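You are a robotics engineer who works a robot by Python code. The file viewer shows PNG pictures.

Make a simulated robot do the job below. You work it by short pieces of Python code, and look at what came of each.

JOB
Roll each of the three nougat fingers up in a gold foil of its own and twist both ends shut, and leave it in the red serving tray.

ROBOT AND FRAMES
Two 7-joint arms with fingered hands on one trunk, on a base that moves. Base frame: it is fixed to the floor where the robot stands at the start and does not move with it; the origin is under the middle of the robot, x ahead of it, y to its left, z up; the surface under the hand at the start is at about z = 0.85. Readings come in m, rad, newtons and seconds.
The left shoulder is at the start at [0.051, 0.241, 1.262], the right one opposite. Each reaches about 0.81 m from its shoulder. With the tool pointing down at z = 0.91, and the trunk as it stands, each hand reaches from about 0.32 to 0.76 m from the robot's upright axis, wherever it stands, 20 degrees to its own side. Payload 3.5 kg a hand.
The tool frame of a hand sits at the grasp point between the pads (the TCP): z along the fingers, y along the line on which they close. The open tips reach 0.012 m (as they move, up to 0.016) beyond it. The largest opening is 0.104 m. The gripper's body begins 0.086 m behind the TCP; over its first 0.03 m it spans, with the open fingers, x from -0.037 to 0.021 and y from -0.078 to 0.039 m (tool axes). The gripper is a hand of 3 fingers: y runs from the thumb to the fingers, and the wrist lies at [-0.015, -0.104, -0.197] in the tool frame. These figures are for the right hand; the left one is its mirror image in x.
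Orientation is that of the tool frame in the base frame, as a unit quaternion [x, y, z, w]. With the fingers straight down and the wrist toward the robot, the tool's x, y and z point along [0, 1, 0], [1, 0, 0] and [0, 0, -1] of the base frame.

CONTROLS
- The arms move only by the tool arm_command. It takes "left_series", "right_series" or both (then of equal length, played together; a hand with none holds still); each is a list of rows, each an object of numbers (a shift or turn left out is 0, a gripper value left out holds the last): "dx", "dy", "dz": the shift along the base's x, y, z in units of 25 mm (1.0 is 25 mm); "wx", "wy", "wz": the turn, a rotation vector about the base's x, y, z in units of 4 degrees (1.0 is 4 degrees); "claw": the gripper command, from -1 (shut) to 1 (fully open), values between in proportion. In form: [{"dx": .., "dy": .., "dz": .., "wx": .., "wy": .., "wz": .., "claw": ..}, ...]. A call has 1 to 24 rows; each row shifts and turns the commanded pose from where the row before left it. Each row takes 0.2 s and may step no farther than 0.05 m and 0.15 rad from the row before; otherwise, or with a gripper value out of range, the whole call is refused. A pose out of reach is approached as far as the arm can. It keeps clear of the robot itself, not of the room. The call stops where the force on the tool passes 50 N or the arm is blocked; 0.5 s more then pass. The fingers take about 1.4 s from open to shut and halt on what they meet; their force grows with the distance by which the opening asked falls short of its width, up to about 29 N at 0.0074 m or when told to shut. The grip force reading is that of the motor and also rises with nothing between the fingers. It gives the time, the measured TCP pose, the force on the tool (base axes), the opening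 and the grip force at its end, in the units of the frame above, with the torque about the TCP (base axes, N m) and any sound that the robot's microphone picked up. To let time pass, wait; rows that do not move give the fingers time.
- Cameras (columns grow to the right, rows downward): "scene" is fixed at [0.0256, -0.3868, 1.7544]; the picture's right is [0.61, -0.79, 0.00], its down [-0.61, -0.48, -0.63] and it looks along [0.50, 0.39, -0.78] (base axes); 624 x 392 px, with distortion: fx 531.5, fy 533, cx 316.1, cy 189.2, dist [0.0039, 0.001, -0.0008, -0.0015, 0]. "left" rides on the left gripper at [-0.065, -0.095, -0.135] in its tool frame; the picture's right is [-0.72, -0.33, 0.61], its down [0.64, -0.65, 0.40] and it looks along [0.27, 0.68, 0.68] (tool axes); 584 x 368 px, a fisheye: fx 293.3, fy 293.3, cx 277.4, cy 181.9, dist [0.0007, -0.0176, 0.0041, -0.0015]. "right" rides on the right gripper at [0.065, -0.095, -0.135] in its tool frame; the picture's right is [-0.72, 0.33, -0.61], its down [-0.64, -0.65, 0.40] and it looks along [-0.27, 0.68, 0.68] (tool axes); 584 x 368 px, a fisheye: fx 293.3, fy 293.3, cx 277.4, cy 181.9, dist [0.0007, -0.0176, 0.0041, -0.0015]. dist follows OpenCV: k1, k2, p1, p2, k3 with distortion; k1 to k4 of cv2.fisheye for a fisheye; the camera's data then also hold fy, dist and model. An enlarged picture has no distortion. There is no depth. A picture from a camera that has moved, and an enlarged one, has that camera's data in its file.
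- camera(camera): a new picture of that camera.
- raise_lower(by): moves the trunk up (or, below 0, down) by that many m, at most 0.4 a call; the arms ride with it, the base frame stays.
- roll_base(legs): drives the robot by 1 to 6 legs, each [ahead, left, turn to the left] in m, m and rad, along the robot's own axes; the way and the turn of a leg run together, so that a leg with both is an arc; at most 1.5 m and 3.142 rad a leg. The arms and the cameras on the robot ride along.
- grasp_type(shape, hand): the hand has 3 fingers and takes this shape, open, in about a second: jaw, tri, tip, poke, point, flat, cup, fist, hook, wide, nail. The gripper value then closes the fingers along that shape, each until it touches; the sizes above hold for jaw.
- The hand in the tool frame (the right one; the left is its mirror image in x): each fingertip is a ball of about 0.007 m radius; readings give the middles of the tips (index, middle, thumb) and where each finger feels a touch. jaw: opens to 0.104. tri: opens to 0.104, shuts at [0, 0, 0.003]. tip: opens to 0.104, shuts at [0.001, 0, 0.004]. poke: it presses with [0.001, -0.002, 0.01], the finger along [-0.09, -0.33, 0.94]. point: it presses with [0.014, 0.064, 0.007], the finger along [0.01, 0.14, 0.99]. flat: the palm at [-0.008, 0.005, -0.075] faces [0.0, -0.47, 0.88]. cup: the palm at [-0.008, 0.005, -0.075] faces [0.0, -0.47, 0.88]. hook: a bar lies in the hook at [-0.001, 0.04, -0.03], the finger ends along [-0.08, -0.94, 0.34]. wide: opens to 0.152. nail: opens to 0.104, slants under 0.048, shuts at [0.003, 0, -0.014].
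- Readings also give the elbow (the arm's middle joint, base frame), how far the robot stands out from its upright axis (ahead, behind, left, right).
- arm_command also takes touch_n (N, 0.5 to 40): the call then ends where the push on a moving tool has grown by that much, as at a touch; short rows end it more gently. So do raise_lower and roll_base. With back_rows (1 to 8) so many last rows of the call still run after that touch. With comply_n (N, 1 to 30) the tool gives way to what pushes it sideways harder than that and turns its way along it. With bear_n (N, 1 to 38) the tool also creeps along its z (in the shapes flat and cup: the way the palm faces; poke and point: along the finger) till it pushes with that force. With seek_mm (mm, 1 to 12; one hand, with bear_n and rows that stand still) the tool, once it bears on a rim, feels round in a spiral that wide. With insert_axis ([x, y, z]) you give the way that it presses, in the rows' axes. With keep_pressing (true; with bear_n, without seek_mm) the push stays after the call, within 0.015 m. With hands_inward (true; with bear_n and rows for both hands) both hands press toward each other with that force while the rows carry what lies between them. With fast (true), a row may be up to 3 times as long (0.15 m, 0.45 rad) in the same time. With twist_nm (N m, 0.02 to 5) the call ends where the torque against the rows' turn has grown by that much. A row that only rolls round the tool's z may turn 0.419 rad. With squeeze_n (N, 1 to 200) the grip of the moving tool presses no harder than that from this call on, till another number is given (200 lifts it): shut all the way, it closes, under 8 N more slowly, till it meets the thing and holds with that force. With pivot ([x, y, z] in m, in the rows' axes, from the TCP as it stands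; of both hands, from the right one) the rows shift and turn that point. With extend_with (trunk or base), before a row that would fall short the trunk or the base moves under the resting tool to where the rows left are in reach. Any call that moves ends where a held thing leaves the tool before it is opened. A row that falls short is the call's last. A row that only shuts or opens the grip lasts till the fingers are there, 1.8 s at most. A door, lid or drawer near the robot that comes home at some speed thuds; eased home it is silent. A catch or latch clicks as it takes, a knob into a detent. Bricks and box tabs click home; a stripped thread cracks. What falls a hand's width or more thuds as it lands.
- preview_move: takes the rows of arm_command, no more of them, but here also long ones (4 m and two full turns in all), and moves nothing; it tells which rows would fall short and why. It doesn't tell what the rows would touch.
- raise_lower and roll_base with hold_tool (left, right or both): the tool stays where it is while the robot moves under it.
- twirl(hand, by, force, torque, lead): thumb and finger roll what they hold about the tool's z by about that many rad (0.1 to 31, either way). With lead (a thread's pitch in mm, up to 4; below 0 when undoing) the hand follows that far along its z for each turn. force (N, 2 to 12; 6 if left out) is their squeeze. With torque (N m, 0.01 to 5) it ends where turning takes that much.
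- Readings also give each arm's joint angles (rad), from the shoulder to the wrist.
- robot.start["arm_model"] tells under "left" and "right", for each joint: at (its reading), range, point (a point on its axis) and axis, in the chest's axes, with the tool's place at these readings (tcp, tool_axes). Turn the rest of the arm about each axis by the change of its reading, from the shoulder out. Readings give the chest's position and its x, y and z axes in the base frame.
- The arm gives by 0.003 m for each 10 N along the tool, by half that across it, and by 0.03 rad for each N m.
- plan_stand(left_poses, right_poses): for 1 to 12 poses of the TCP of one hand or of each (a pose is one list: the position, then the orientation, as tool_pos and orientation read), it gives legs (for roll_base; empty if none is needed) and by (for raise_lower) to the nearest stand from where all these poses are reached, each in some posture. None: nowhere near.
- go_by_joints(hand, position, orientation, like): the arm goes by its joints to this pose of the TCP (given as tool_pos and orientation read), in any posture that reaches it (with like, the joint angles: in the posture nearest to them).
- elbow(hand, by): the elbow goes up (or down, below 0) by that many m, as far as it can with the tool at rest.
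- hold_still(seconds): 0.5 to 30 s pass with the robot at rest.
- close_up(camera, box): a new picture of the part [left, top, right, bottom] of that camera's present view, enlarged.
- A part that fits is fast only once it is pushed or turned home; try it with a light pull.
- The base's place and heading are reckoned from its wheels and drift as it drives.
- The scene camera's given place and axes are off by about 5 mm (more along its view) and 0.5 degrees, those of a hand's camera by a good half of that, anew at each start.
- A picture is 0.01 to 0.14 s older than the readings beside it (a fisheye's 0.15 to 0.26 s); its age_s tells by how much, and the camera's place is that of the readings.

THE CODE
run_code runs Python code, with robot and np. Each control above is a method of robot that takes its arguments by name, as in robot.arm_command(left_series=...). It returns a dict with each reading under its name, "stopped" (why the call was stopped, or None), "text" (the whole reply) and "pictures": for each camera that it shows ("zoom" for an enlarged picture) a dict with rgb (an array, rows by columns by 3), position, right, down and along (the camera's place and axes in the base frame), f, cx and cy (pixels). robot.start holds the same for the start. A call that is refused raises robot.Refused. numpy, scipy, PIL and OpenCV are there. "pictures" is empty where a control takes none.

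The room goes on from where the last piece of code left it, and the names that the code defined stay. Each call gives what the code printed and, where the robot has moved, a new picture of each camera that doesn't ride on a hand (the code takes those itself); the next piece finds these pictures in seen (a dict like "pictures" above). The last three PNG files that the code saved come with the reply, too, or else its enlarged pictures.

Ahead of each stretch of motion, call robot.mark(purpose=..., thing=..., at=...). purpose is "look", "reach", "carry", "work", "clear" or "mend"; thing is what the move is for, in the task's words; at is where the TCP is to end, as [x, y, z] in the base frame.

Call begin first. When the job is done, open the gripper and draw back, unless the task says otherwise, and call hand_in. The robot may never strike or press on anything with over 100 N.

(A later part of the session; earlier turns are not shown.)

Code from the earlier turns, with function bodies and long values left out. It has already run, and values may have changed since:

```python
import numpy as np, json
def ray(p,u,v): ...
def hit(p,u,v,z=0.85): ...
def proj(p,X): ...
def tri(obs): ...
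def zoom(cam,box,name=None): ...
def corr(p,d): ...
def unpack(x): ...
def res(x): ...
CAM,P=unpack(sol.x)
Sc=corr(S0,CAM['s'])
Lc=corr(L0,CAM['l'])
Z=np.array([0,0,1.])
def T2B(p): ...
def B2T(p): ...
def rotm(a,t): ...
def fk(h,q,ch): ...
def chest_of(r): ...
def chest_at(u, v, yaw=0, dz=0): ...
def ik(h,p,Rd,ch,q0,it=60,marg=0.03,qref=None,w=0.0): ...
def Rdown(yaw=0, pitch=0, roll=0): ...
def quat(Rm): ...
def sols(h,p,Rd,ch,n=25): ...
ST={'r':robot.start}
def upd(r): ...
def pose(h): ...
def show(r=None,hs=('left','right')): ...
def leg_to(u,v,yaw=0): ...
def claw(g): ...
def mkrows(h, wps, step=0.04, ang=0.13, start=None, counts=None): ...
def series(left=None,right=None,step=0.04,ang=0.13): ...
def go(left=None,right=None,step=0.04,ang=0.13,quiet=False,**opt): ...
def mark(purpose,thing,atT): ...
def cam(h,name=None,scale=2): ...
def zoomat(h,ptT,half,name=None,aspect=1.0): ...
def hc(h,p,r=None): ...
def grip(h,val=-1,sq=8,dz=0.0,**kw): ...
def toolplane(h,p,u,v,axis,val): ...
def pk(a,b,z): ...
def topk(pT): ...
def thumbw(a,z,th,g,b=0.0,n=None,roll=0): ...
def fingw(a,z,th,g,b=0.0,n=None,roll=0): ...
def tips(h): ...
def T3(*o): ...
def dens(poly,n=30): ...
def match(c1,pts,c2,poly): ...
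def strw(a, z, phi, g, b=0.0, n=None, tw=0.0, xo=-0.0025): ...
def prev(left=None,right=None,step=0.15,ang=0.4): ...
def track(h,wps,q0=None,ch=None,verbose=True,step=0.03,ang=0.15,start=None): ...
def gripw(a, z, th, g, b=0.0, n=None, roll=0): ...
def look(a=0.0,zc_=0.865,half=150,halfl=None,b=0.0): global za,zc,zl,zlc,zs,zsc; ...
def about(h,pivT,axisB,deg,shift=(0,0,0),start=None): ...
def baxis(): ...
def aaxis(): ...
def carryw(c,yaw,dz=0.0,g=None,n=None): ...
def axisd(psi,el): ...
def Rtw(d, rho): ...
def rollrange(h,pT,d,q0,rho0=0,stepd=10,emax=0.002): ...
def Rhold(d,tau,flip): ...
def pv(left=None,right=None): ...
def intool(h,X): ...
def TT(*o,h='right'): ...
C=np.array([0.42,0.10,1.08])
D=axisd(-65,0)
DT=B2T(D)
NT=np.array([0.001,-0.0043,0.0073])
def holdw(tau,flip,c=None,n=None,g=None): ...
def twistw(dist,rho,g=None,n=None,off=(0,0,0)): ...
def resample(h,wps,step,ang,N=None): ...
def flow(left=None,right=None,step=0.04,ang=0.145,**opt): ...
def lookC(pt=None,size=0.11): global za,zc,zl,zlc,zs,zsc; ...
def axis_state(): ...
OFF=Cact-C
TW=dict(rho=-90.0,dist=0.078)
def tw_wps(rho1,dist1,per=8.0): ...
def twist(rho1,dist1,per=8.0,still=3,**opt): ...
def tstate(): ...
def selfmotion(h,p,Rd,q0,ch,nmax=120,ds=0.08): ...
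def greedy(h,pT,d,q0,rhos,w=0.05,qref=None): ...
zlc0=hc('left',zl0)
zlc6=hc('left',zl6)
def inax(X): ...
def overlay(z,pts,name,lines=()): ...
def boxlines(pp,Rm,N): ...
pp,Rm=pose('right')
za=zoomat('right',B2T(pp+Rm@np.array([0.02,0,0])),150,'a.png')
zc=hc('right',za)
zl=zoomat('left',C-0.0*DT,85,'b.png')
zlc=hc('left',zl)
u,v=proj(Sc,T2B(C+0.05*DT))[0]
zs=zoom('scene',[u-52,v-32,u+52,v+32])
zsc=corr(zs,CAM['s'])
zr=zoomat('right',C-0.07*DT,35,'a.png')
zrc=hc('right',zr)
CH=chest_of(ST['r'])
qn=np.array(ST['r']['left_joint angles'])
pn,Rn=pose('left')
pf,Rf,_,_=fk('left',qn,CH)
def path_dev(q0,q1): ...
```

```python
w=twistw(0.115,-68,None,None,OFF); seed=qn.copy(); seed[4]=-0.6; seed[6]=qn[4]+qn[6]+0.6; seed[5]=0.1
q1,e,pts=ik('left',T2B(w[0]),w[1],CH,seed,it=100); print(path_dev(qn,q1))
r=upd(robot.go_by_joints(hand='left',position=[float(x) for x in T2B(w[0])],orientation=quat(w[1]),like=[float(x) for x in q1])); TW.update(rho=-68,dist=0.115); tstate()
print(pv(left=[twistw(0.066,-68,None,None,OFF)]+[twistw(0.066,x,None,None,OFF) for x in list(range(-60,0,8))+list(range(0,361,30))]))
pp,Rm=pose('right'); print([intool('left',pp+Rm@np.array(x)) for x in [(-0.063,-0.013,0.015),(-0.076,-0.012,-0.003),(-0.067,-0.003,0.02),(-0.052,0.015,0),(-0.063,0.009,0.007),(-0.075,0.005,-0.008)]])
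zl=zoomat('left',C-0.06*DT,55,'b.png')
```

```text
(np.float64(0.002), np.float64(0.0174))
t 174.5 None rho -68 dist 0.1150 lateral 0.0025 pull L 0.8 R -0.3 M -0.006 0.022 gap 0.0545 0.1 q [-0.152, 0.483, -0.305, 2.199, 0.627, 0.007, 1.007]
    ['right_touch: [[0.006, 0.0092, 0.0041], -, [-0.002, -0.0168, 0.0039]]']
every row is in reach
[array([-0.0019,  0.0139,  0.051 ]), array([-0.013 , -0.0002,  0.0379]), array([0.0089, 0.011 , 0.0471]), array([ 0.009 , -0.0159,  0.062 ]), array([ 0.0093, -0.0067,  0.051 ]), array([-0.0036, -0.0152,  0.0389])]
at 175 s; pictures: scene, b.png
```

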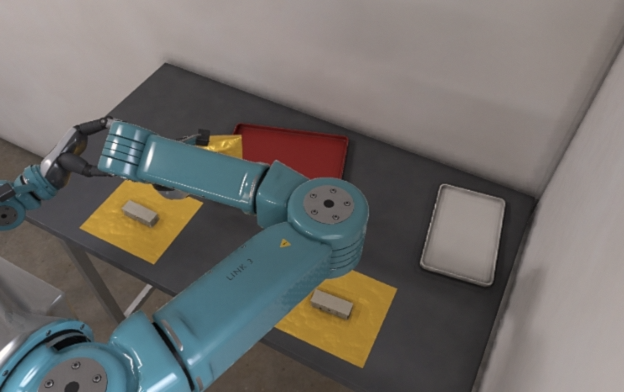

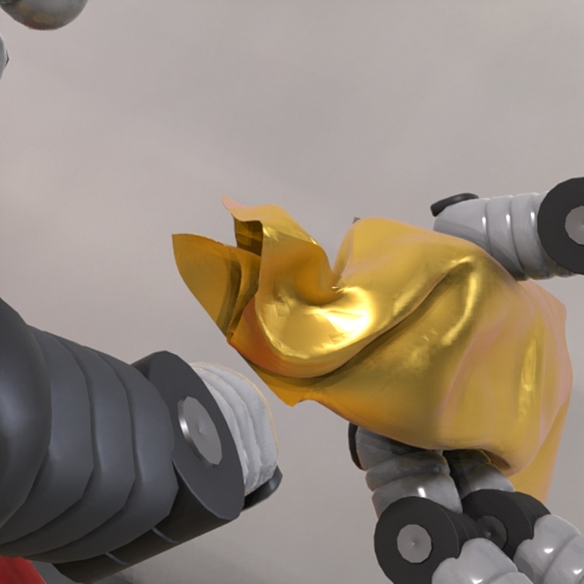

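```python
mark('reach','end of the foil',twistw(0.066,-45)[0])
r=go(left=[twistw(0.095,-45,0.046,4,OFF),twistw(0.066,-45,0.044,3,OFF)],quiet=True); TW.update(rho=-45,dist=0.066); tstate()
def pinch(sq=12):
    r=upd(robot.arm_command(left_series=[dict(claw=-1)]+[dict(dx=0)]*4,squeeze_n=sq)); ST['gleft']=0; tstate(); print(r['left_fingertips']); return r
pinch()
z1_=zoomat('left',C-0.055*DT,55,'a.png')
mark('work','end of the foil',twistw(0.06,200)[0])
r=twist(45,0.0635); zl=zoomat('left',C-0.055*DT,55,'b.png'); zr=zoomat('right',C-0.06*DT,45,'c.png')
```

```text
t 176.4 None rho -45 dist 0.0652 lateral 0.0011 pull L 0.5 R -0.9 M -0.014 0.011 gap 0.0448 0.1 q [0.098, 0.496, -0.548, 1.953, 0.438, 0.335, 0.89]
    ['right_touch: [[0.006, 0.0099, 0.0035], -, [-0.0019, -0.0168, 0.0042]]', "left joints allow a turn about the tool's z of: [4.712, -0.873]"]
t 178.9 None rho -45 dist 0.0656 lateral 0.0011 pull L 0.0 R -0.9 M -0.014 -0.032 gap 0.0001 10.4 q [0.096, 0.497, -0.546, 1.955, 0.438, 0.335, 0.89]
    ['left_mean force: [-0.12, 0.01, 0.15]', 'right_mean force: [0.09, -0.21, -0.43]', 'right_touch: [[0.0057, 0.009, 0.0045], -, [-0.002, -0.0172, 0.0044]]', "left joints allow a turn about the tool's z of: [4.712, -0.873]"]
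[[-0.0061, 0.0007, 0.0043], [0.0115, 0.0015, 0.004], [0.0009, -0.0111, 0.0041]]
t 182.3 None rho 45 dist 0.0605 lateral 0.0036 pull L 0.4 R -0.4 M -0.043 -0.021 gap 0.0001 11.7 q [0.581, 0.606, -0.742, 1.508, -0.305, 1.14, 0.415]
    ['left_mean force: [-0.3, -0.65, 0.52]', 'right_mean force: [0.43, 0.82, -0.54]', 'right_touch: [[0.0065, 0.0088, 0.0036], -, [-0.0025, -0.0173, 0.004]]', "left joints allow a turn about the tool's z of: [3.142, -2.443]"]
at 182 s; pictures: scene, a.png, b.png, c.png
```

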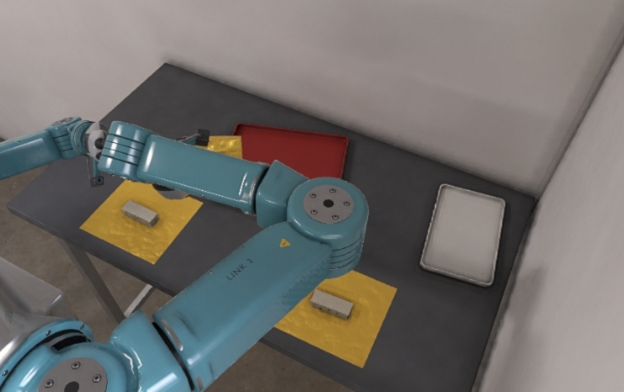

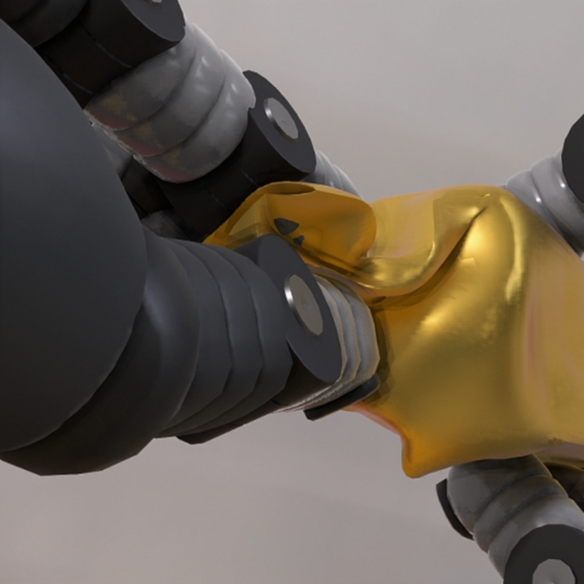

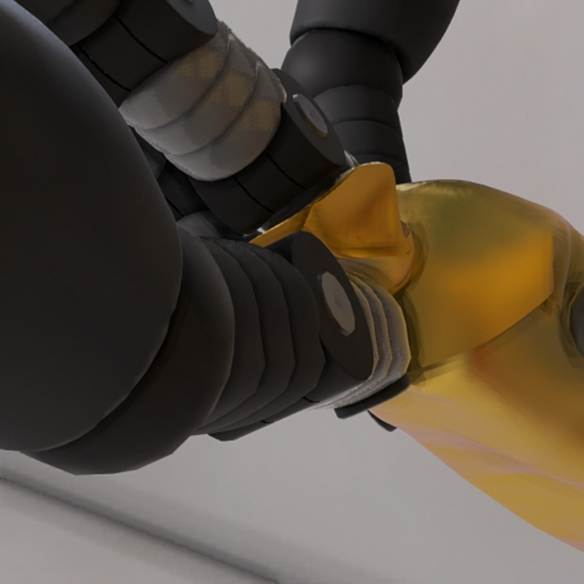

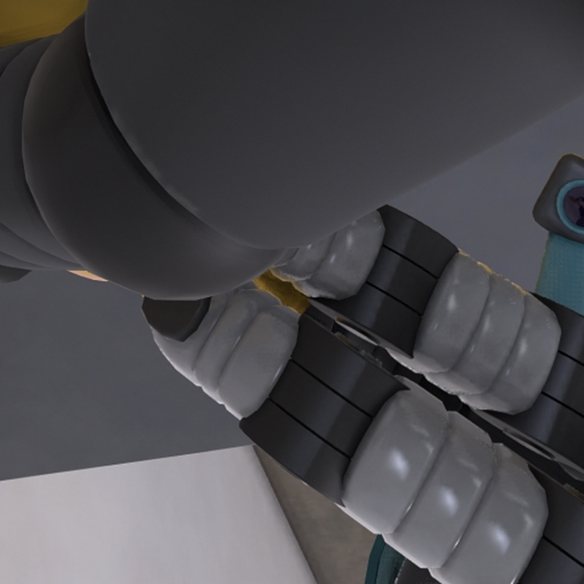

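```python
PC=np.zeros(3)
def pinch_centre():
    t=np.array(ST['r']['left_fingertips']); c=(t[2]+(t[0]+t[1])/2)/2; return np.array([c[0],c[1],0])
def tw_wps(rho1,dist1,per=8.0,blend=45):
    n=int(np.ceil(abs(rho1-TW['rho'])/per)); out=[]
    pp,Rm=pose('left'); e0=B2T(pp+Rm@PC)-(C+OFF); d0=-e0@DT; e0=e0+d0*DT
    for i in range(1,n+1):
        rho=TW['rho']+(rho1-TW['rho'])*i/n; f=max(0,1-abs(rho-TW['rho'])/min(blend,abs(rho1-TW['rho'])))
        out.append(twistw(d0+(dist1-d0)*i/n,rho,None,1,OFF+f*e0-B2T(Rtw(D,rho)@PC)))
    return out
PC=pinch_centre(); print(PC)
r=twist(135,0.0605); print(r['left_fingertips']); zl=zoomat('left',C-0.05*DT,55,'b.png'); zr=zoomat('right',C-0.04*DT,90,'c.png')
```

```text
[ 0.0032 -0.0027  0.    ]
t 185.4 None rho 135 dist 0.0602 lateral 0.0049 pull L 1.5 R 1.6 M -0.022 0.006 gap 0.0001 11.5 q [0.841, 0.81, -0.841, 1.887, -1.19, 1.025, -0.075]
    ['left_mean force: [-0.34, -1.24, 0.44]', 'right_mean force: [0.81, 0.63, -0.45]', 'right_touch: [[0.0063, 0.0094, 0.0043], -, [-0.0017, -0.0171, 0.0025]]', "left joints allow a turn about the tool's z of: [1.571, -4.014]"]
[[-0.0037, 0.0035, 0.0042], [0.0113, 0.0026, 0.0025], [0.0027, -0.0085, 0.0037]]
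at 185 s; pictures: scene, b.png, c.png
```

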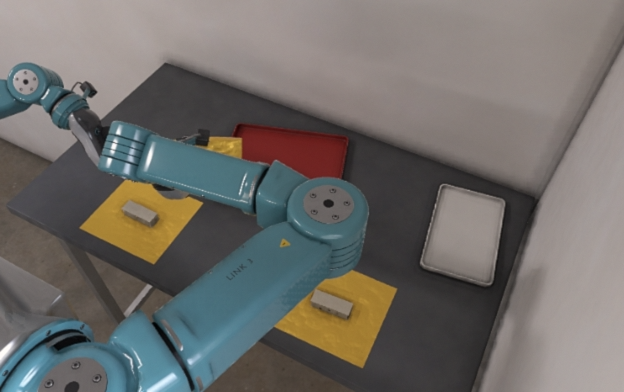

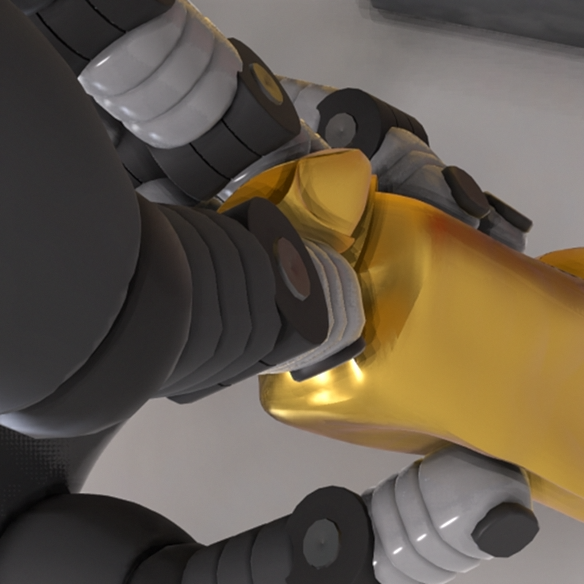

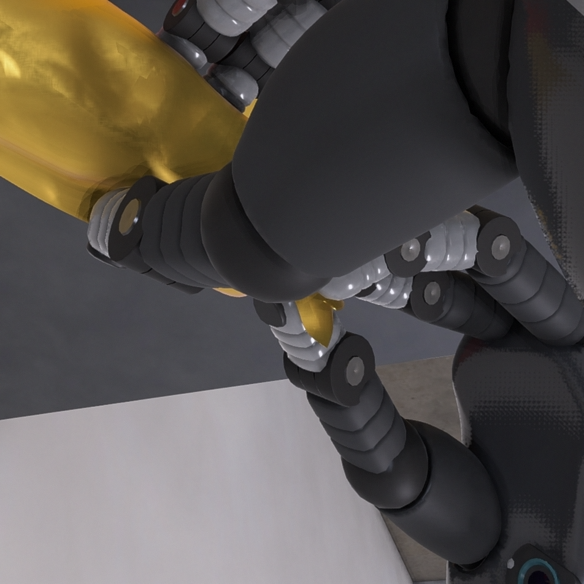

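```python
PC=pinch_centre()
r=twist(225,0.0592); print(r['left_fingertips']); zl=zoomat('left',C-0.05*DT,55,'b.png'); zr=zoomat('right',C-0.04*DT,90,'c.png')
```

```text
t 188.5 None rho 225 dist 0.0591 lateral 0.0021 pull L 0.6 R -0.2 M -0.061 0.019 gap 0.0001 12.1 q [0.654, 0.833, -0.956, 2.367, -2.862, 0.923, -0.138]
    ['left_mean force: [0.18, -1.08, 0.29]', 'right_mean force: [0.12, 0.95, -0.61]', 'right_touch: [[0.0057, 0.0087, 0.0043], [-0.0104, 0.009, 0.0047], [-0.0021, -0.017, 0.0042]]', "left joints allow a turn about the tool's z of: [0.0, -5.76]"]
[[-0.0037, 0.0035, 0.0042], [0.0113, 0.0026, 0.0025], [0.0027, -0.0085, 0.0037]]
at 189 s; pictures: scene, b.png, c.png
```

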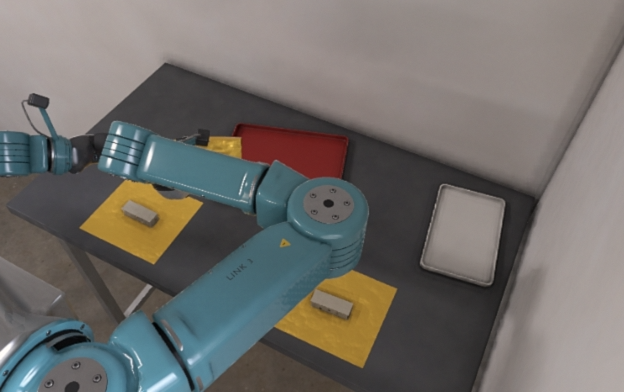

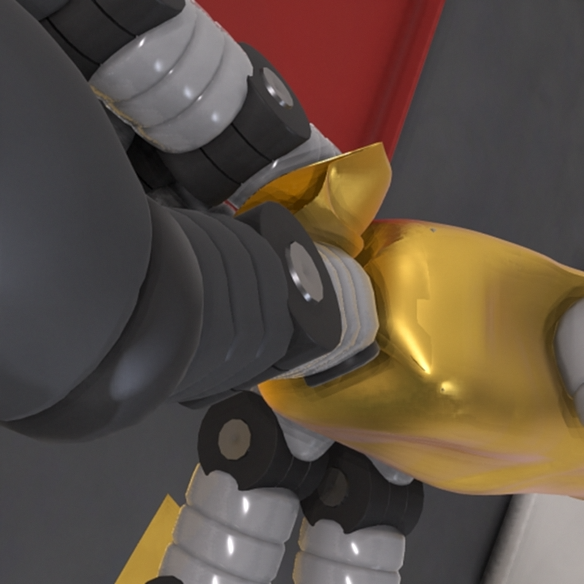

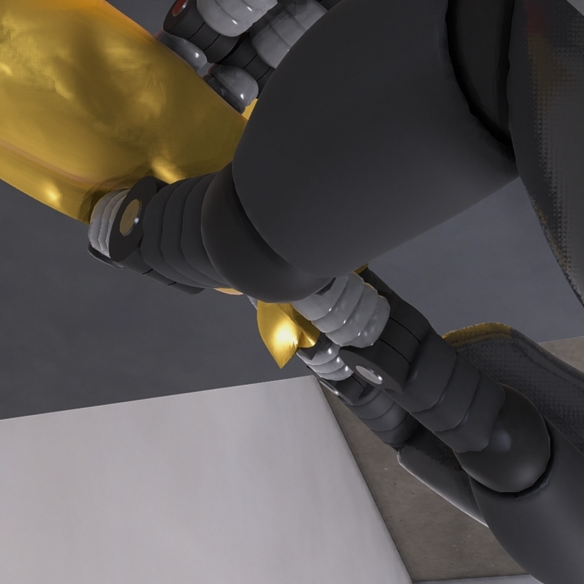

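```python
mark('clear','end of the foil',twistw(0.12,225)[0])
p0=B2T(pose('left')[0])
r=go(left=[(p0,None,0.04,4),(p0-0.06*DT,None,0.056,3)],quiet=True); TW.update(dist=0.12); tstate()
zl=zoomat('left',C-0.045*DT,55,'b.png'); zlc=hc('left',zl); zr=zoomat('right',C-0.06*DT,40,'c.png'); zrc=hc('right',zr)
```

```text
t 192.7 None rho 225 dist 0.1190 lateral 0.0013 pull L 0.9 R 0.7 M -0.002 -0.006 gap 0.0543 0.0 q [0.469, 1.066, -0.806, 2.464, -2.82, 0.766, -0.136]
    ['right_touch: [[0.0061, 0.0087, 0.0037], [-0.0103, 0.0086, 0.005], [-0.0019, -0.0165, 0.0034]]', "left joints allow a turn about the tool's z of: [0.0, -5.585]"]
at 193 s; pictures: scene, b.png, c.png
```

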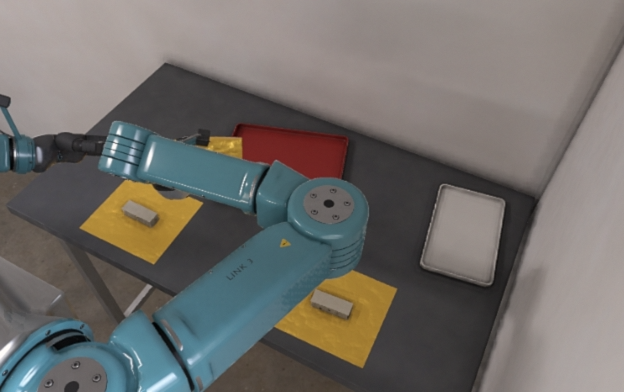

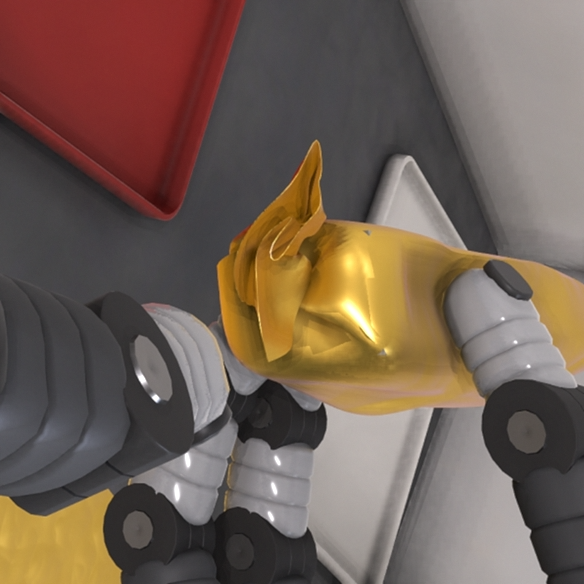

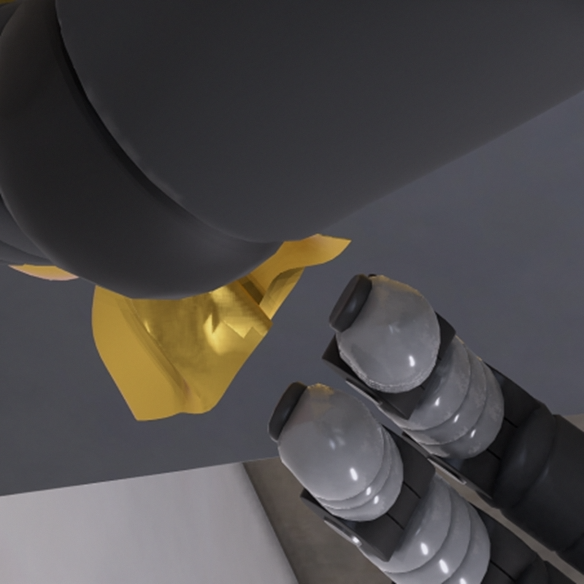

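```python
NT=np.array([-0.002,-0.0043,0.0068]); TILT=12.0
def holdw(tau,flip,c=None,n=None,g=None,tilt=None):
    Rm=Rhold(D,tau,flip)@rotm(np.array([0,1.,0]),np.radians(TILT if tilt is None else tilt)); w=((C if c is None else np.array(c))-B2T(Rm@NT),Rm,g)
    return w if n is None else w+(n,)
wr=[holdw(28,0.66,tilt=4),holdw(37,0.33,tilt=8),holdw(45,0)]
wl=[twistw(0.14,225,0.06,None,OFF)]
print(pv(left=wl*3,right=wr))
print(pv(left=[twistw(0.14,225,None,None,OFF)]*3+[twistw(0.07,x,None,None,OFF) for x in range(225,-136,-20)],right=wr+[holdw(45-50*i/18,0) for i in range(19)]))
mark('carry','wrapped nougat finger',wr[-1][0])
r=go(left=[wl[0][:3]+(4,)],right=resample('right',wr,0.04,0.145,resample('right',wr,0.04,0.145))); TW.update(dist=0.14); print(r['stands out'])
lookC(C-0.02*DT)
```

```text
every row is in reach
every row is in reach
t 197.7 stopped None
  left T [0.3623 0.2272 1.0796] y [ 0.64  0.3  -0.71] z [ 0.42 -0.91  0.  ] F [-0.2 -0.1 -0.3] gap 0.0585 grip 0.0 elb [0.053 0.607 1.126] q [0.3, 1.119, -0.646, 2.491, -2.784, 0.7, -0.195]
  right T [0.4173 0.0993 1.0872] y [0.64 0.3  0.71] z [ 0.54  0.48 -0.69] F [-0.1 -0.3  0.1] gap 0.0156 grip 9.2 elb [ 0.082 -0.184  0.976] q [0.295, 0.19, -0.518, 2.267, 0.192, -0.89, 0.283]
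   ['right_touch: [-, -, [-0.0023, -0.0161, 0.004]]', "left joints allow a turn about the tool's z of: [2.967, -6.283]", "right joints allow a turn about the tool's z of: [0.349, -5.585]"]
[0.506, 0.24, 0.575, 0.351]
at 198 s; pictures: scene, a.png, b.png, c.png
```

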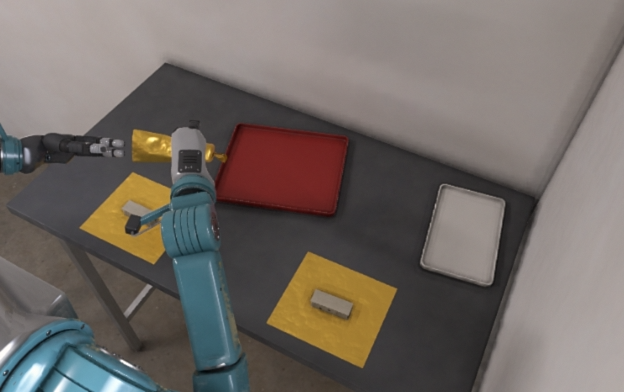

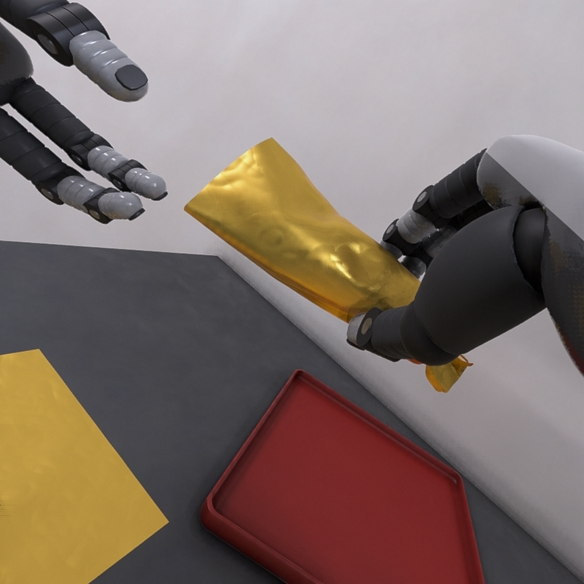

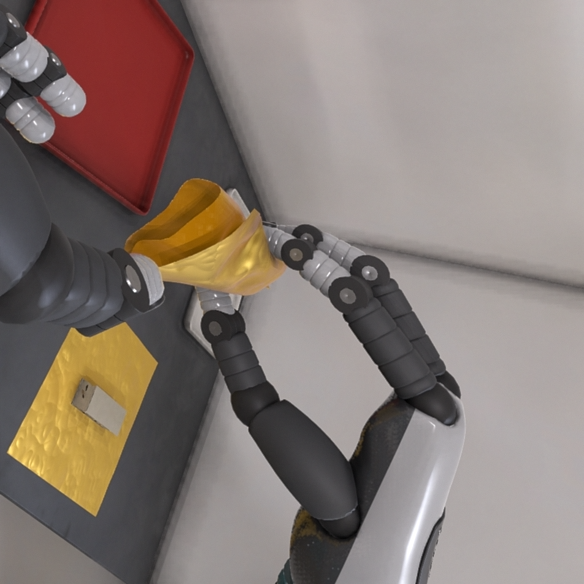

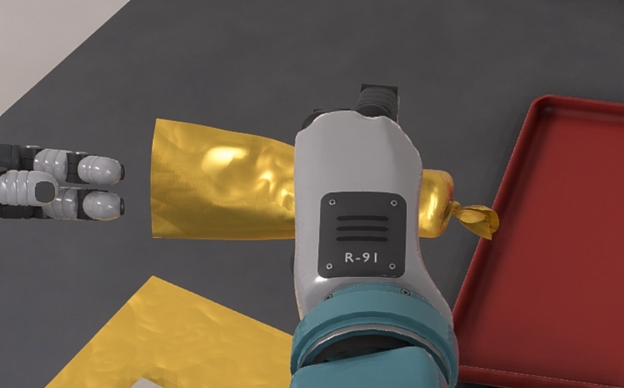

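```python
print('corner',TT((zc,273,137),(zlc,259,211),(zsc,157,118),h='left'),TT((zc,273,137),(zlc,259,211),h='left'))
print('bend',TT((zc,184,207),(zlc,125,247),(zsc,152,237),h='left'),TT((zc,184,207),(zlc,125,247),h='left'))
print('axis',intool('left',T2B(axis_state())))
for uv in [(125,245),(160,213),(195,179),(218,186),(245,220),(220,240),(180,258),(259,211)]:
    print(uv,toolplane('left',zlc,*uv,2,0.049).round(4))
```

```text
corner (array([-0.033 , -0.0211,  0.053 ]), [0.0011, 0.001, 0.0008]) (array([-0.0331, -0.0208,  0.0537]), [0.0009, 0.0009])
bend (array([ 0.0195, -0.007 ,  0.0455]), [0.0013, 0.0028, 0.0038]) (array([ 0.0172, -0.006 ,  0.0455]), [0.0005, 0.0005])
axis [ 0.0017 -0.0005  0.1397]
(125, 245) [ 0.0178 -0.0038  0.049 ]
(160, 213) [-0.0019 -0.0017  0.049 ]
(195, 179) [-0.0214  0.001   0.049 ]
(218, 186) [-0.0274 -0.0069  0.049 ]
(245, 220) [-0.0286 -0.0231  0.049 ]
(220, 240) [-0.0169 -0.0238  0.049 ]
(180, 258) [-0.0002 -0.0209  0.049 ]
(259, 211) [-0.0345 -0.0233  0.049 ]
at 198 s; pictures: none, as the robot has not moved
```

```python
OFF=axis_state()-C; print(OFF)
Rl_=Rtw(D,225); o1=B2T(Rl_@np.array([-0.006,-0.010,0])); o2=B2T(Rl_@np.array([-0.006,-0.005,0]))
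wl=[twistw(0.11,225,0.060,2,OFF+o1),twistw(0.078,225,0.058,3,OFF+o1),twistw(0.078,225,0.02,4,OFF+o2)]
mark('reach','end of the foil',wl[-1][0])
r=go(left=wl,quiet=True,squeeze_n=12); TW.update(rho=225,dist=0.078)
pinch(); PC=pinch_centre(); print(PC)
u,v=proj(Sc,T2B(C-0.02*DT))[0]; box=[u-65,v-40,u+65,v+40]; zs=zoom('scene',box,'a.png')
mark('work','end of the foil',twistw(0.062,-135)[0])
r=twist(135,0.0745); zs=zoom('scene',box,'b.png')
PC=pinch_centre(); r=twist(45,0.069); zs=zoom('scene',box,'c.png')
```

```text
[-0.0007 -0.0003 -0.0008]
t 202.0 None rho 225 dist 0.0764 lateral 0.0052 pull L 0.6 R -0.3 M -0.030 -0.009 gap 0.0002 12.0 q [0.476, 0.822, -0.763, 2.423, -2.806, 0.941, -0.278]
    ['left_mean force: [0.07, -0.02, 0.1]', 'right_mean force: [-0.1, -0.18, -0.35]', 'right_touch: [-, -, [-0.0024, -0.0169, 0.0036]]', "left joints allow a turn about the tool's z of: [0.0, -6.283]"]
[[-0.0049, 0.0025, 0.0041], [0.0108, 0.0002, 0.0041], [0.001, -0.0105, 0.0041]]
[ 0.002  -0.0046  0.    ]
t 205.5 None rho 135 dist 0.0749 lateral 0.0022 pull L 1.4 R 1.8 M -0.006 -0.024 gap 0.0002 11.7 q [0.663, 0.737, -0.593, 1.92, -1.293, 1.178, -0.028]
    ['left_mean force: [0.65, -1.62, 0.21]', 'right_mean force: [-1.07, 1.52, -0.39]', 'right_touch: [[0.0062, 0.0092, 0.005], -, [-0.001, -0.0172, 0.0044]]', "left joints allow a turn about the tool's z of: [1.571, -6.109]"]
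t 208.6 None rho 45 dist 0.0689 lateral 0.0052 pull L 0.5 R 1.6 M 0.038 -0.030 gap 0.0002 12.3 q [0.471, 0.529, -0.545, 1.543, -0.482, 1.19, 0.555]
    ['left_mean force: [0.4, -1.53, 0.9]', 'right_mean force: [-0.4, 1.24, -1.18]', 'right_touch: [-, [-0.0107, 0.0079, 0.005], [-0.002, -0.0167, 0.0039]]', "left joints allow a turn about the tool's z of: [3.142, -3.316]"]
at 209 s; pictures: scene, a.png, b.png, c.png
```

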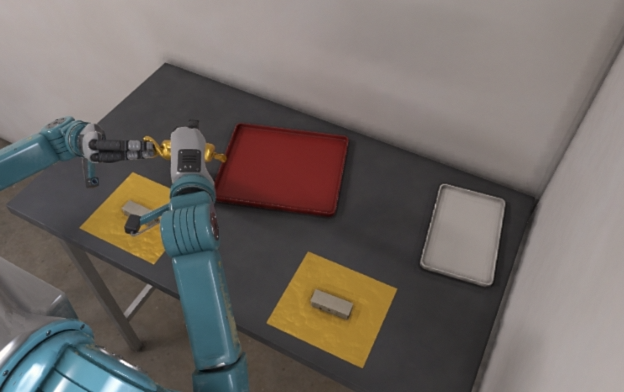

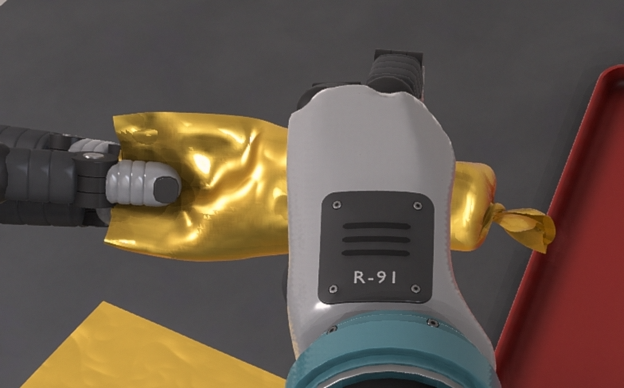

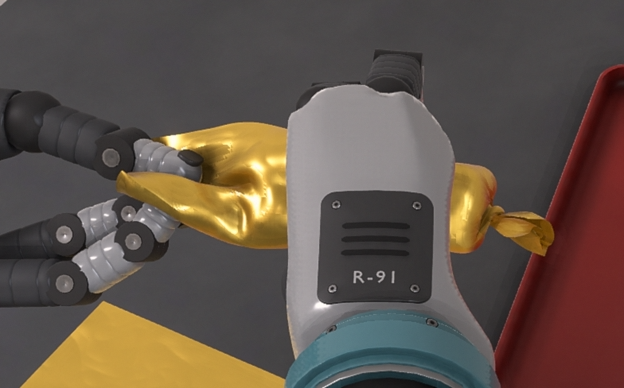

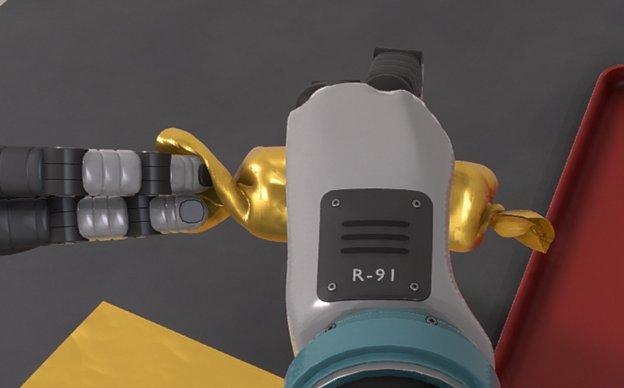

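```python
PC=pinch_centre(); r=twist(-45,0.065); zs=zoom('scene',box,'a.png')
print(pv(left=tw_wps(-135,0.0625)))
PC=pinch_centre(); r=twist(-130,0.0625); zs=zoom('scene',box,'b.png'); zl=zoomat('left',C-0.05*DT,55,'c.png')
```

```text
t 211.7 None rho -45 dist 0.0643 lateral 0.0053 pull L -0.0 R 0.0 M 0.022 -0.022 gap 0.0002 12.4 q [0.056, 0.428, -0.464, 1.972, 0.143, 0.288, 1.145]
    ['left_mean force: [0.31, -0.41, 0.37]', 'right_mean force: [-0.16, 0.16, -1.22]', 'right_touch: [-, [-0.0106, 0.0088, 0.0048], [-0.0023, -0.0166, 0.0035]]', "left joints allow a turn about the tool's z of: [4.712, -1.92]"]
every row is in reach
t 214.6 None rho -130 dist 0.0622 lateral 0.0055 pull L -0.0 R -0.5 M 0.038 -0.001 gap 0.0002 11.8 q [0.112, 0.23, -0.295, 2.367, 0.417, -1.131, 2.075]
    ['left_mean force: [-0.24, -0.43, -0.2]', 'right_mean force: [0.21, -0.13, -0.81]', 'right_touch: [-, [-0.0102, 0.0086, 0.0044], [-0.0014, -0.0168, 0.0035]]', "left joints allow a turn about the tool's z of: [6.283, -1.396]"]
at 215 s; pictures: scene, a.png, b.png, c.png
```

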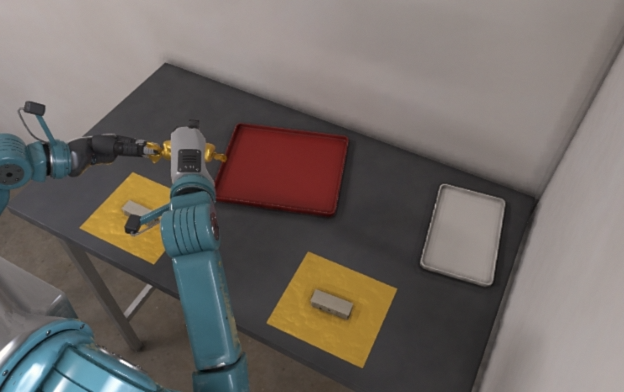

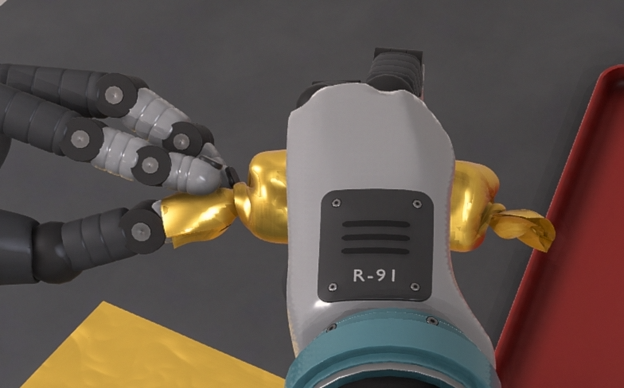

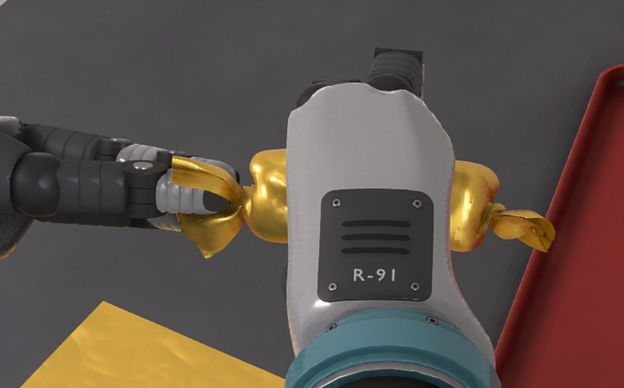

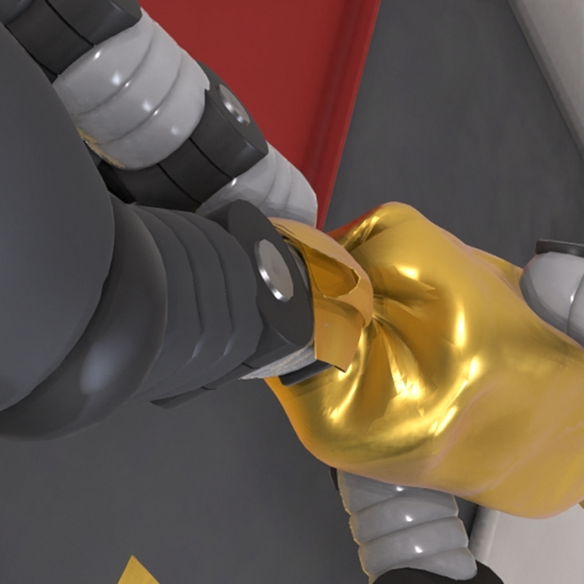

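```python
PC=pinch_centre(); t=pv(left=tw_wps(-200,0.062)); print(t)
if 'every row' in t:
    r=twist(-200,0.062); zs=zoom('scene',box,'a.png')
    p0=B2T(pose('left')[0]); mark('clear','end of the foil',p0-0.06*DT)
    r=go(left=[(p0,None,0.04,4),(p0-0.06*DT,None,0.056,3)],quiet=True); TW.update(dist=0.12); tstate()
    zs=zoom('scene',box,'b.png'); zl=zoomat('left',C-0.035*DT,60,'c.png')
```

```text
every row is in reach
t 217.1 None rho -200 dist 0.0622 lateral 0.0045 pull L -0.1 R 0.4 M 0.026 -0.038 gap 0.0002 11.9 q [0.44, 0.216, -0.138, 2.077, 1.176, -1.702, 2.911]
    ['left_mean force: [-0.49, -0.48, -0.01]', 'right_mean force: [0.37, 0.42, -0.51]', 'right_touch: [-, -, [-0.001, -0.0171, 0.0038]]', "left joints allow a turn about the tool's z of: [6.283, -0.175]"]
t 220.3 None rho -200 dist 0.1220 lateral 0.0063 pull L 0.2 R -0.1 M 0.007 -0.012 gap 0.0543 0.0 q [0.342, 0.318, 0.016, 2.157, 1.318, -1.751, 2.871]
    ['right_touch: [-, [-0.0111, 0.0077, 0.0051], [-0.0021, -0.0169, 0.0049]]', "left joints allow a turn about the tool's z of: [6.283, -0.175]"]
at 220 s; pictures: scene, a.png, b.png, c.png
```

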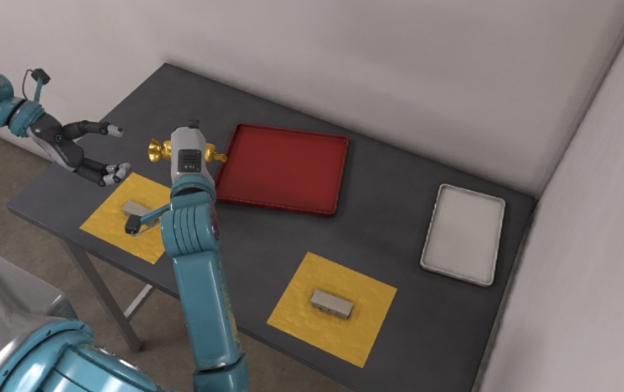

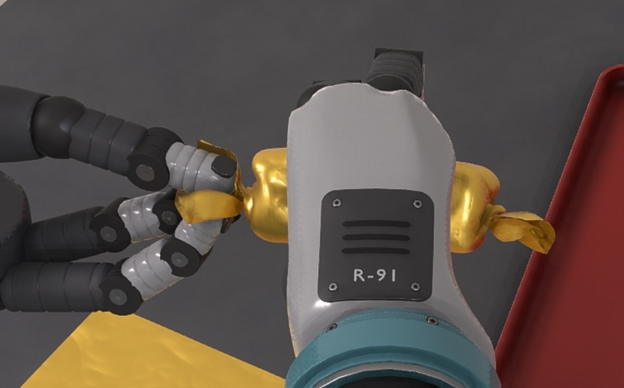

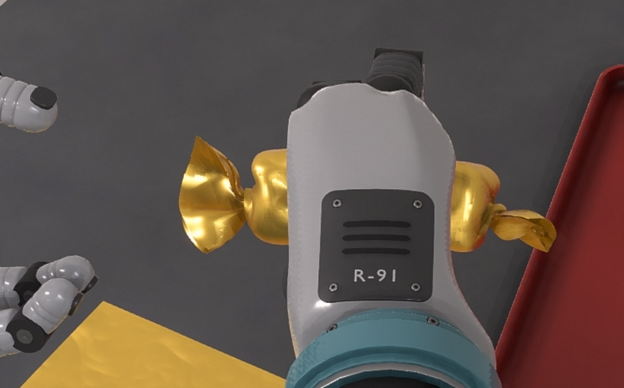

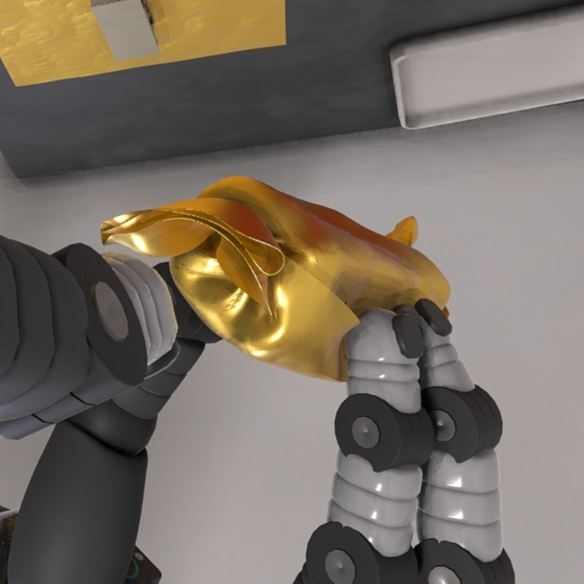

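```python
TR={}
for n,s,l in [('FL',(475,249),(618,499)),('FR',(698,273),(752,237)),('NR',(668,430),(993,290)),('NL',(422,393),(853,637))]:
    X,e=tri([(Sc,s[0]/2-.25,s[1]/2-.25),(Lc,l[0]/2-.25,l[1]/2-.25)]); TR[n]=B2T(X); print(n,TR[n],e)
tc=np.mean(list(TR.values()),0); du=(TR['FL']+TR['FR']-TR['NL']-TR['NR'])/2; dv=(TR['FL']+TR['NL']-TR['FR']-TR['NR'])/2
tyaw=np.degrees(np.arctan2(du[1],du[0])); print(tc,np.linalg.norm(du),np.linalg.norm(dv),tyaw)
tu=np.array([np.cos(np.radians(tyaw)),np.sin(np.radians(tyaw)),0]); tv=np.cross(Z,tu)
def placew(c,z,pitch,g=None,yaw=None):
    Rm=Rdown(tyaw if yaw is None else yaw,pitch,0)@rotm(np.array([0,1.,0]),np.radians(TILT)); return (np.array([c[0],c[1],z])-B2T(Rm@NT),Rm,g)
SP=[tc+tu*o-0.015*tv for o in (0.045,-0.01,-0.065)]; print(SP)
for s in SP:
    for pit in(0,10,20): print(s.round(3),pit,pv(right=[placew((0.52,0.06),1.0,30),placew(s,0.90,pit),placew(s,0.864,pit)])[:110])
```

```text
FL [0.6865 0.1972 0.8719] [0.0022, 0.0022]
FR [ 0.778  -0.0497  0.8609] [0.0018, 0.0018]
NR [ 0.5625 -0.118   0.8578] [0.0008, 0.0008]
NL [0.4802 0.1336 0.8644] [0.0005, 0.0005]
[0.6268 0.0408 0.8638] 0.22102468198837888 0.2640926525295745 17.370990765873472
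[array([0.6742, 0.0399, 0.8638]), array([0.6218, 0.0235, 0.8638]), array([0.5693, 0.007 , 0.8638])]
[0.674 0.04  0.864] 0 right hand would fall short: row 2, 3 (row 2: the arm is stretched; short by 0.036 m and 0.105 rad; the last p
[0.674 0.04  0.864] 10 right hand would fall short: row 2, 3 (row 2: the arm is stretched; short by 0.02 m and 0.035 rad; the last po
[0.674 0.04  0.864] 20 right hand would fall short: row 2, 3 (row 2: the arm is stretched; short by 0.006 m and 0.0 rad; the last pos
[0.622 0.023 0.864] 0 right hand would fall short: row 3 (row 3: the arm is stretched; short by 0.012 m and 0.0 rad; the last pose i
[0.622 0.023 0.864] 10 every row is in reach
[0.622 0.023 0.864] 20 every row is in reach
[0.569 0.007 0.864] 0 every row is in reach
[0.569 0.007 0.864] 10 every row is in reach
[0.569 0.007 0.864] 20 every row is in reach
at 220 s; pictures: scene
```

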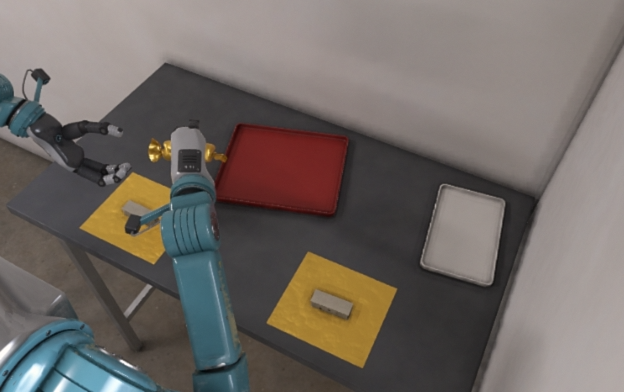

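```python
SP=[tc+tu*o-0.022*tv for o in (0.030,-0.017,-0.064)]
LW=(np.array([0.31,0.37,1.12]),Rtw(D,-140),0.06)
wr=[placew((0.54,0.05),1.0,30),placew(SP[0],0.89,20)]
t=pv(left=[twistw(0.2,-170,None,None,(0,0,0.02)),LW,LW],right=wr+[placew(SP[0],0.864,20)]); print(t)
if 'every row' in t:
    mark('carry','wrapped nougat finger',placew(SP[0],0.864,20)[0])
    r=flow(left=[twistw(0.2,-170,0.06,None,(0,0,0.02)),LW],right=wr,step=0.035)
    lookC(np.r_[SP[0][:2],0.88])
```

```text
right hand would fall short: row 3 (row 3: the arm is stretched; short by 0.011 m and 0.0 rad; the last pose is in reach with the trunk moved by -0.1 m; with extend_with the robot looks for a place from which the rows are in reach)
at 220 s; pictures: scene
```

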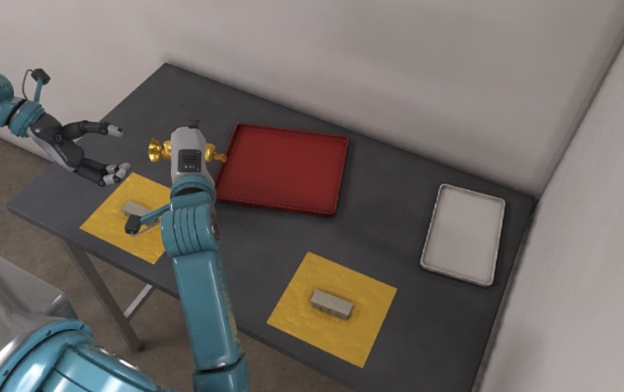

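```python
SP=[tc+tu*o-0.022*tv for o in (0.026,-0.020,-0.066)]
for pit in (24,28,32):
    wr=[placew((0.54,0.05),1.0,35),placew(SP[0],0.89,pit)]
    t=pv(left=[twistw(0.2,-170,None,None,(0,0,0.02)),LW,LW],right=wr+[placew(SP[0],0.866,pit)]); print(pit,t[:120])
    if 'every row' in t: break
if 'every row' in t:
    mark('carry','wrapped nougat finger',placew(SP[0],0.866,pit)[0])
    r=flow(left=[twistw(0.2,-170,0.06,None,(0,0,0.02)),LW],right=wr,step=0.035)
    lookC(np.r_[SP[0][:2],0.88])
```

```text
24 every row is in reach
t 222.8 stopped None
  left T [0.3101 0.3707 1.1229] y [ 0.58  0.27 -0.77] z [ 0.42 -0.91 -0.  ] F [-0.4 -0.   0.2] gap 0.0585 grip 0.2 elb [-0.04   0.48   0.995] q [-0.129, 0.41, 0.712, 2.47, 1.401, -1.511, 1.855]
  right T [0.6593 0.0291 0.8986] y [0.87 0.27 0.41] z [ 0.32  0.32 -0.89] F [-2.1 -0.2 -0.1] gap 0.0162 grip 8.9 elb [ 0.249 -0.145  1.099] q [1.002, 0.072, -0.682, 0.613, 1.045, -0.37, -0.309]
   ['right_touch: [[0.006, 0.0083, 0.0049], [-0.0101, 0.0088, 0.0055], -]', "left joints allow a turn about the tool's z of: [4.538, -2.269]", "right joints allow a turn about the tool's z of: [0.0, 0.0]"]
at 225 s; pictures: scene, a.png, b.png, c.png
```

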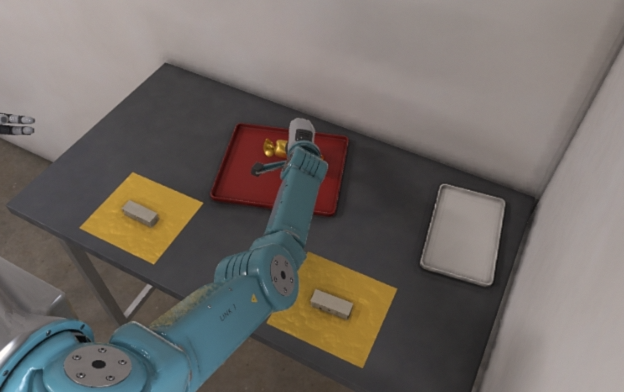

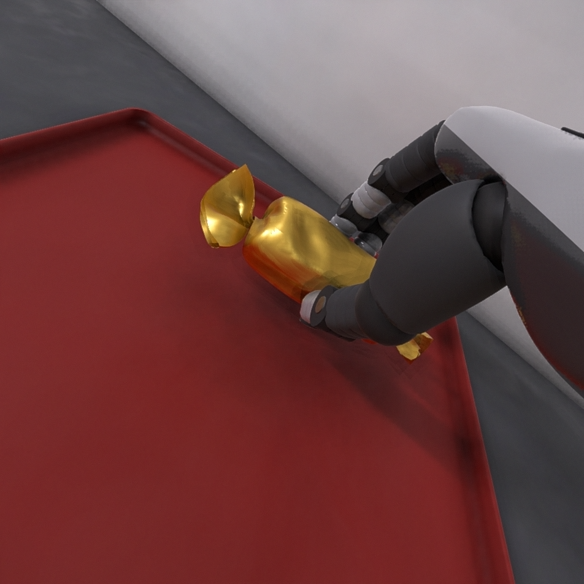

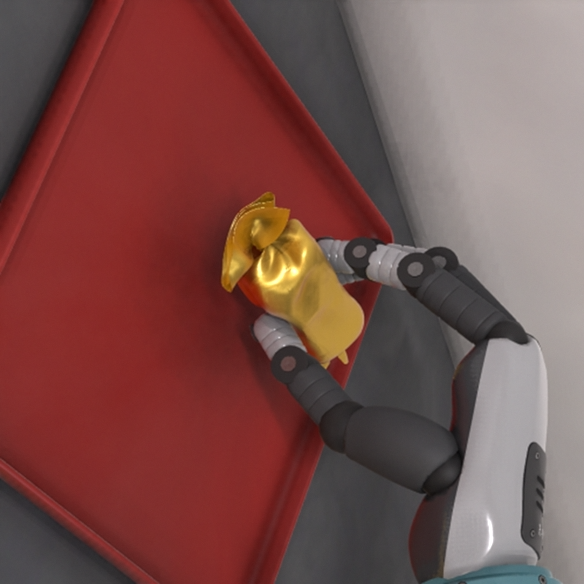

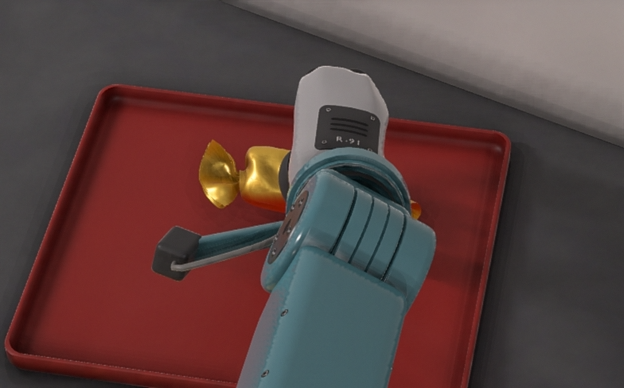

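```python
def setdown(s,pit,yaw=None):
    w=placew(s,0.875,pit,None,yaw); r=go(right=[w+(2,)],quiet=True,touch_n=3)
    if not r['stopped']: r=go(right=[placew(s,0.863,pit,None,yaw)+(4,)],touch_n=1.5)
    else: show(r,['right'])
    pp,Rm=pose('right'); print('nougat centre',B2T(pp+Rm@NT)); return B2T(pp+Rm@NT)[2]
def letgo(pit):
    p0=B2T(pose('right')[0]); mark('clear','wrapped nougat finger',p0+[0,0,0.04])
    return go(right=[(p0+[0,0,0.008*np.sin(np.radians(pit))+0.0005],None,0.038,4),(p0-0.012*tu+[0,0,0.045],None,0.042,3)])
zz=setdown(SP[0],pit)
if zz<0.872: r=letgo(pit)
lookC(np.r_[SP[0][:2],0.865])
```

```text
t 227.0 stopped stopped in row 4 (right hand): the force on the tool changed by as much as was asked; the commanded pose now lies on the row's line, as far along as the tool got
  right T [0.6585 0.0289 0.879 ] y [0.87 0.27 0.41] z [ 0.32  0.32 -0.89] F [1.  0.1 0.3] gap 0.0164 grip 8.8 elb [ 0.251 -0.13   1.102] q [1.016, 0.024, -0.646, 0.469, 1.23, -0.321, -0.567]
   ['right_touch: [[0.0066, 0.0087, 0.0045], [-0.0113, 0.0098, 0.0053], [-0.0017, -0.0168, 0.0045]]', "right joints allow a turn about the tool's z of: [0.0, 0.0]", "stopped in row 4 (right hand): the force on the tool changed by as much as was asked; the commanded pose now lies on the row's line, as far along as the tool got"]
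nougat centre [0.6577 0.028  0.8708]
t 229.5 stopped None
  right T [0.6502 0.0224 0.9218] y [0.87 0.27 0.41] z [ 0.32  0.31 -0.89] F [ 0.6 -0.8 -0.7] gap 0.0422 grip 0.0 elb [ 0.238 -0.168  1.083] q [0.935, 0.157, -0.668, 0.874, 0.792, -0.483, -0.028]
   ["right joints allow a turn about the tool's z of: [1.396, 0.0]"]
at 229 s; pictures: scene, a.png, b.png, c.png
```

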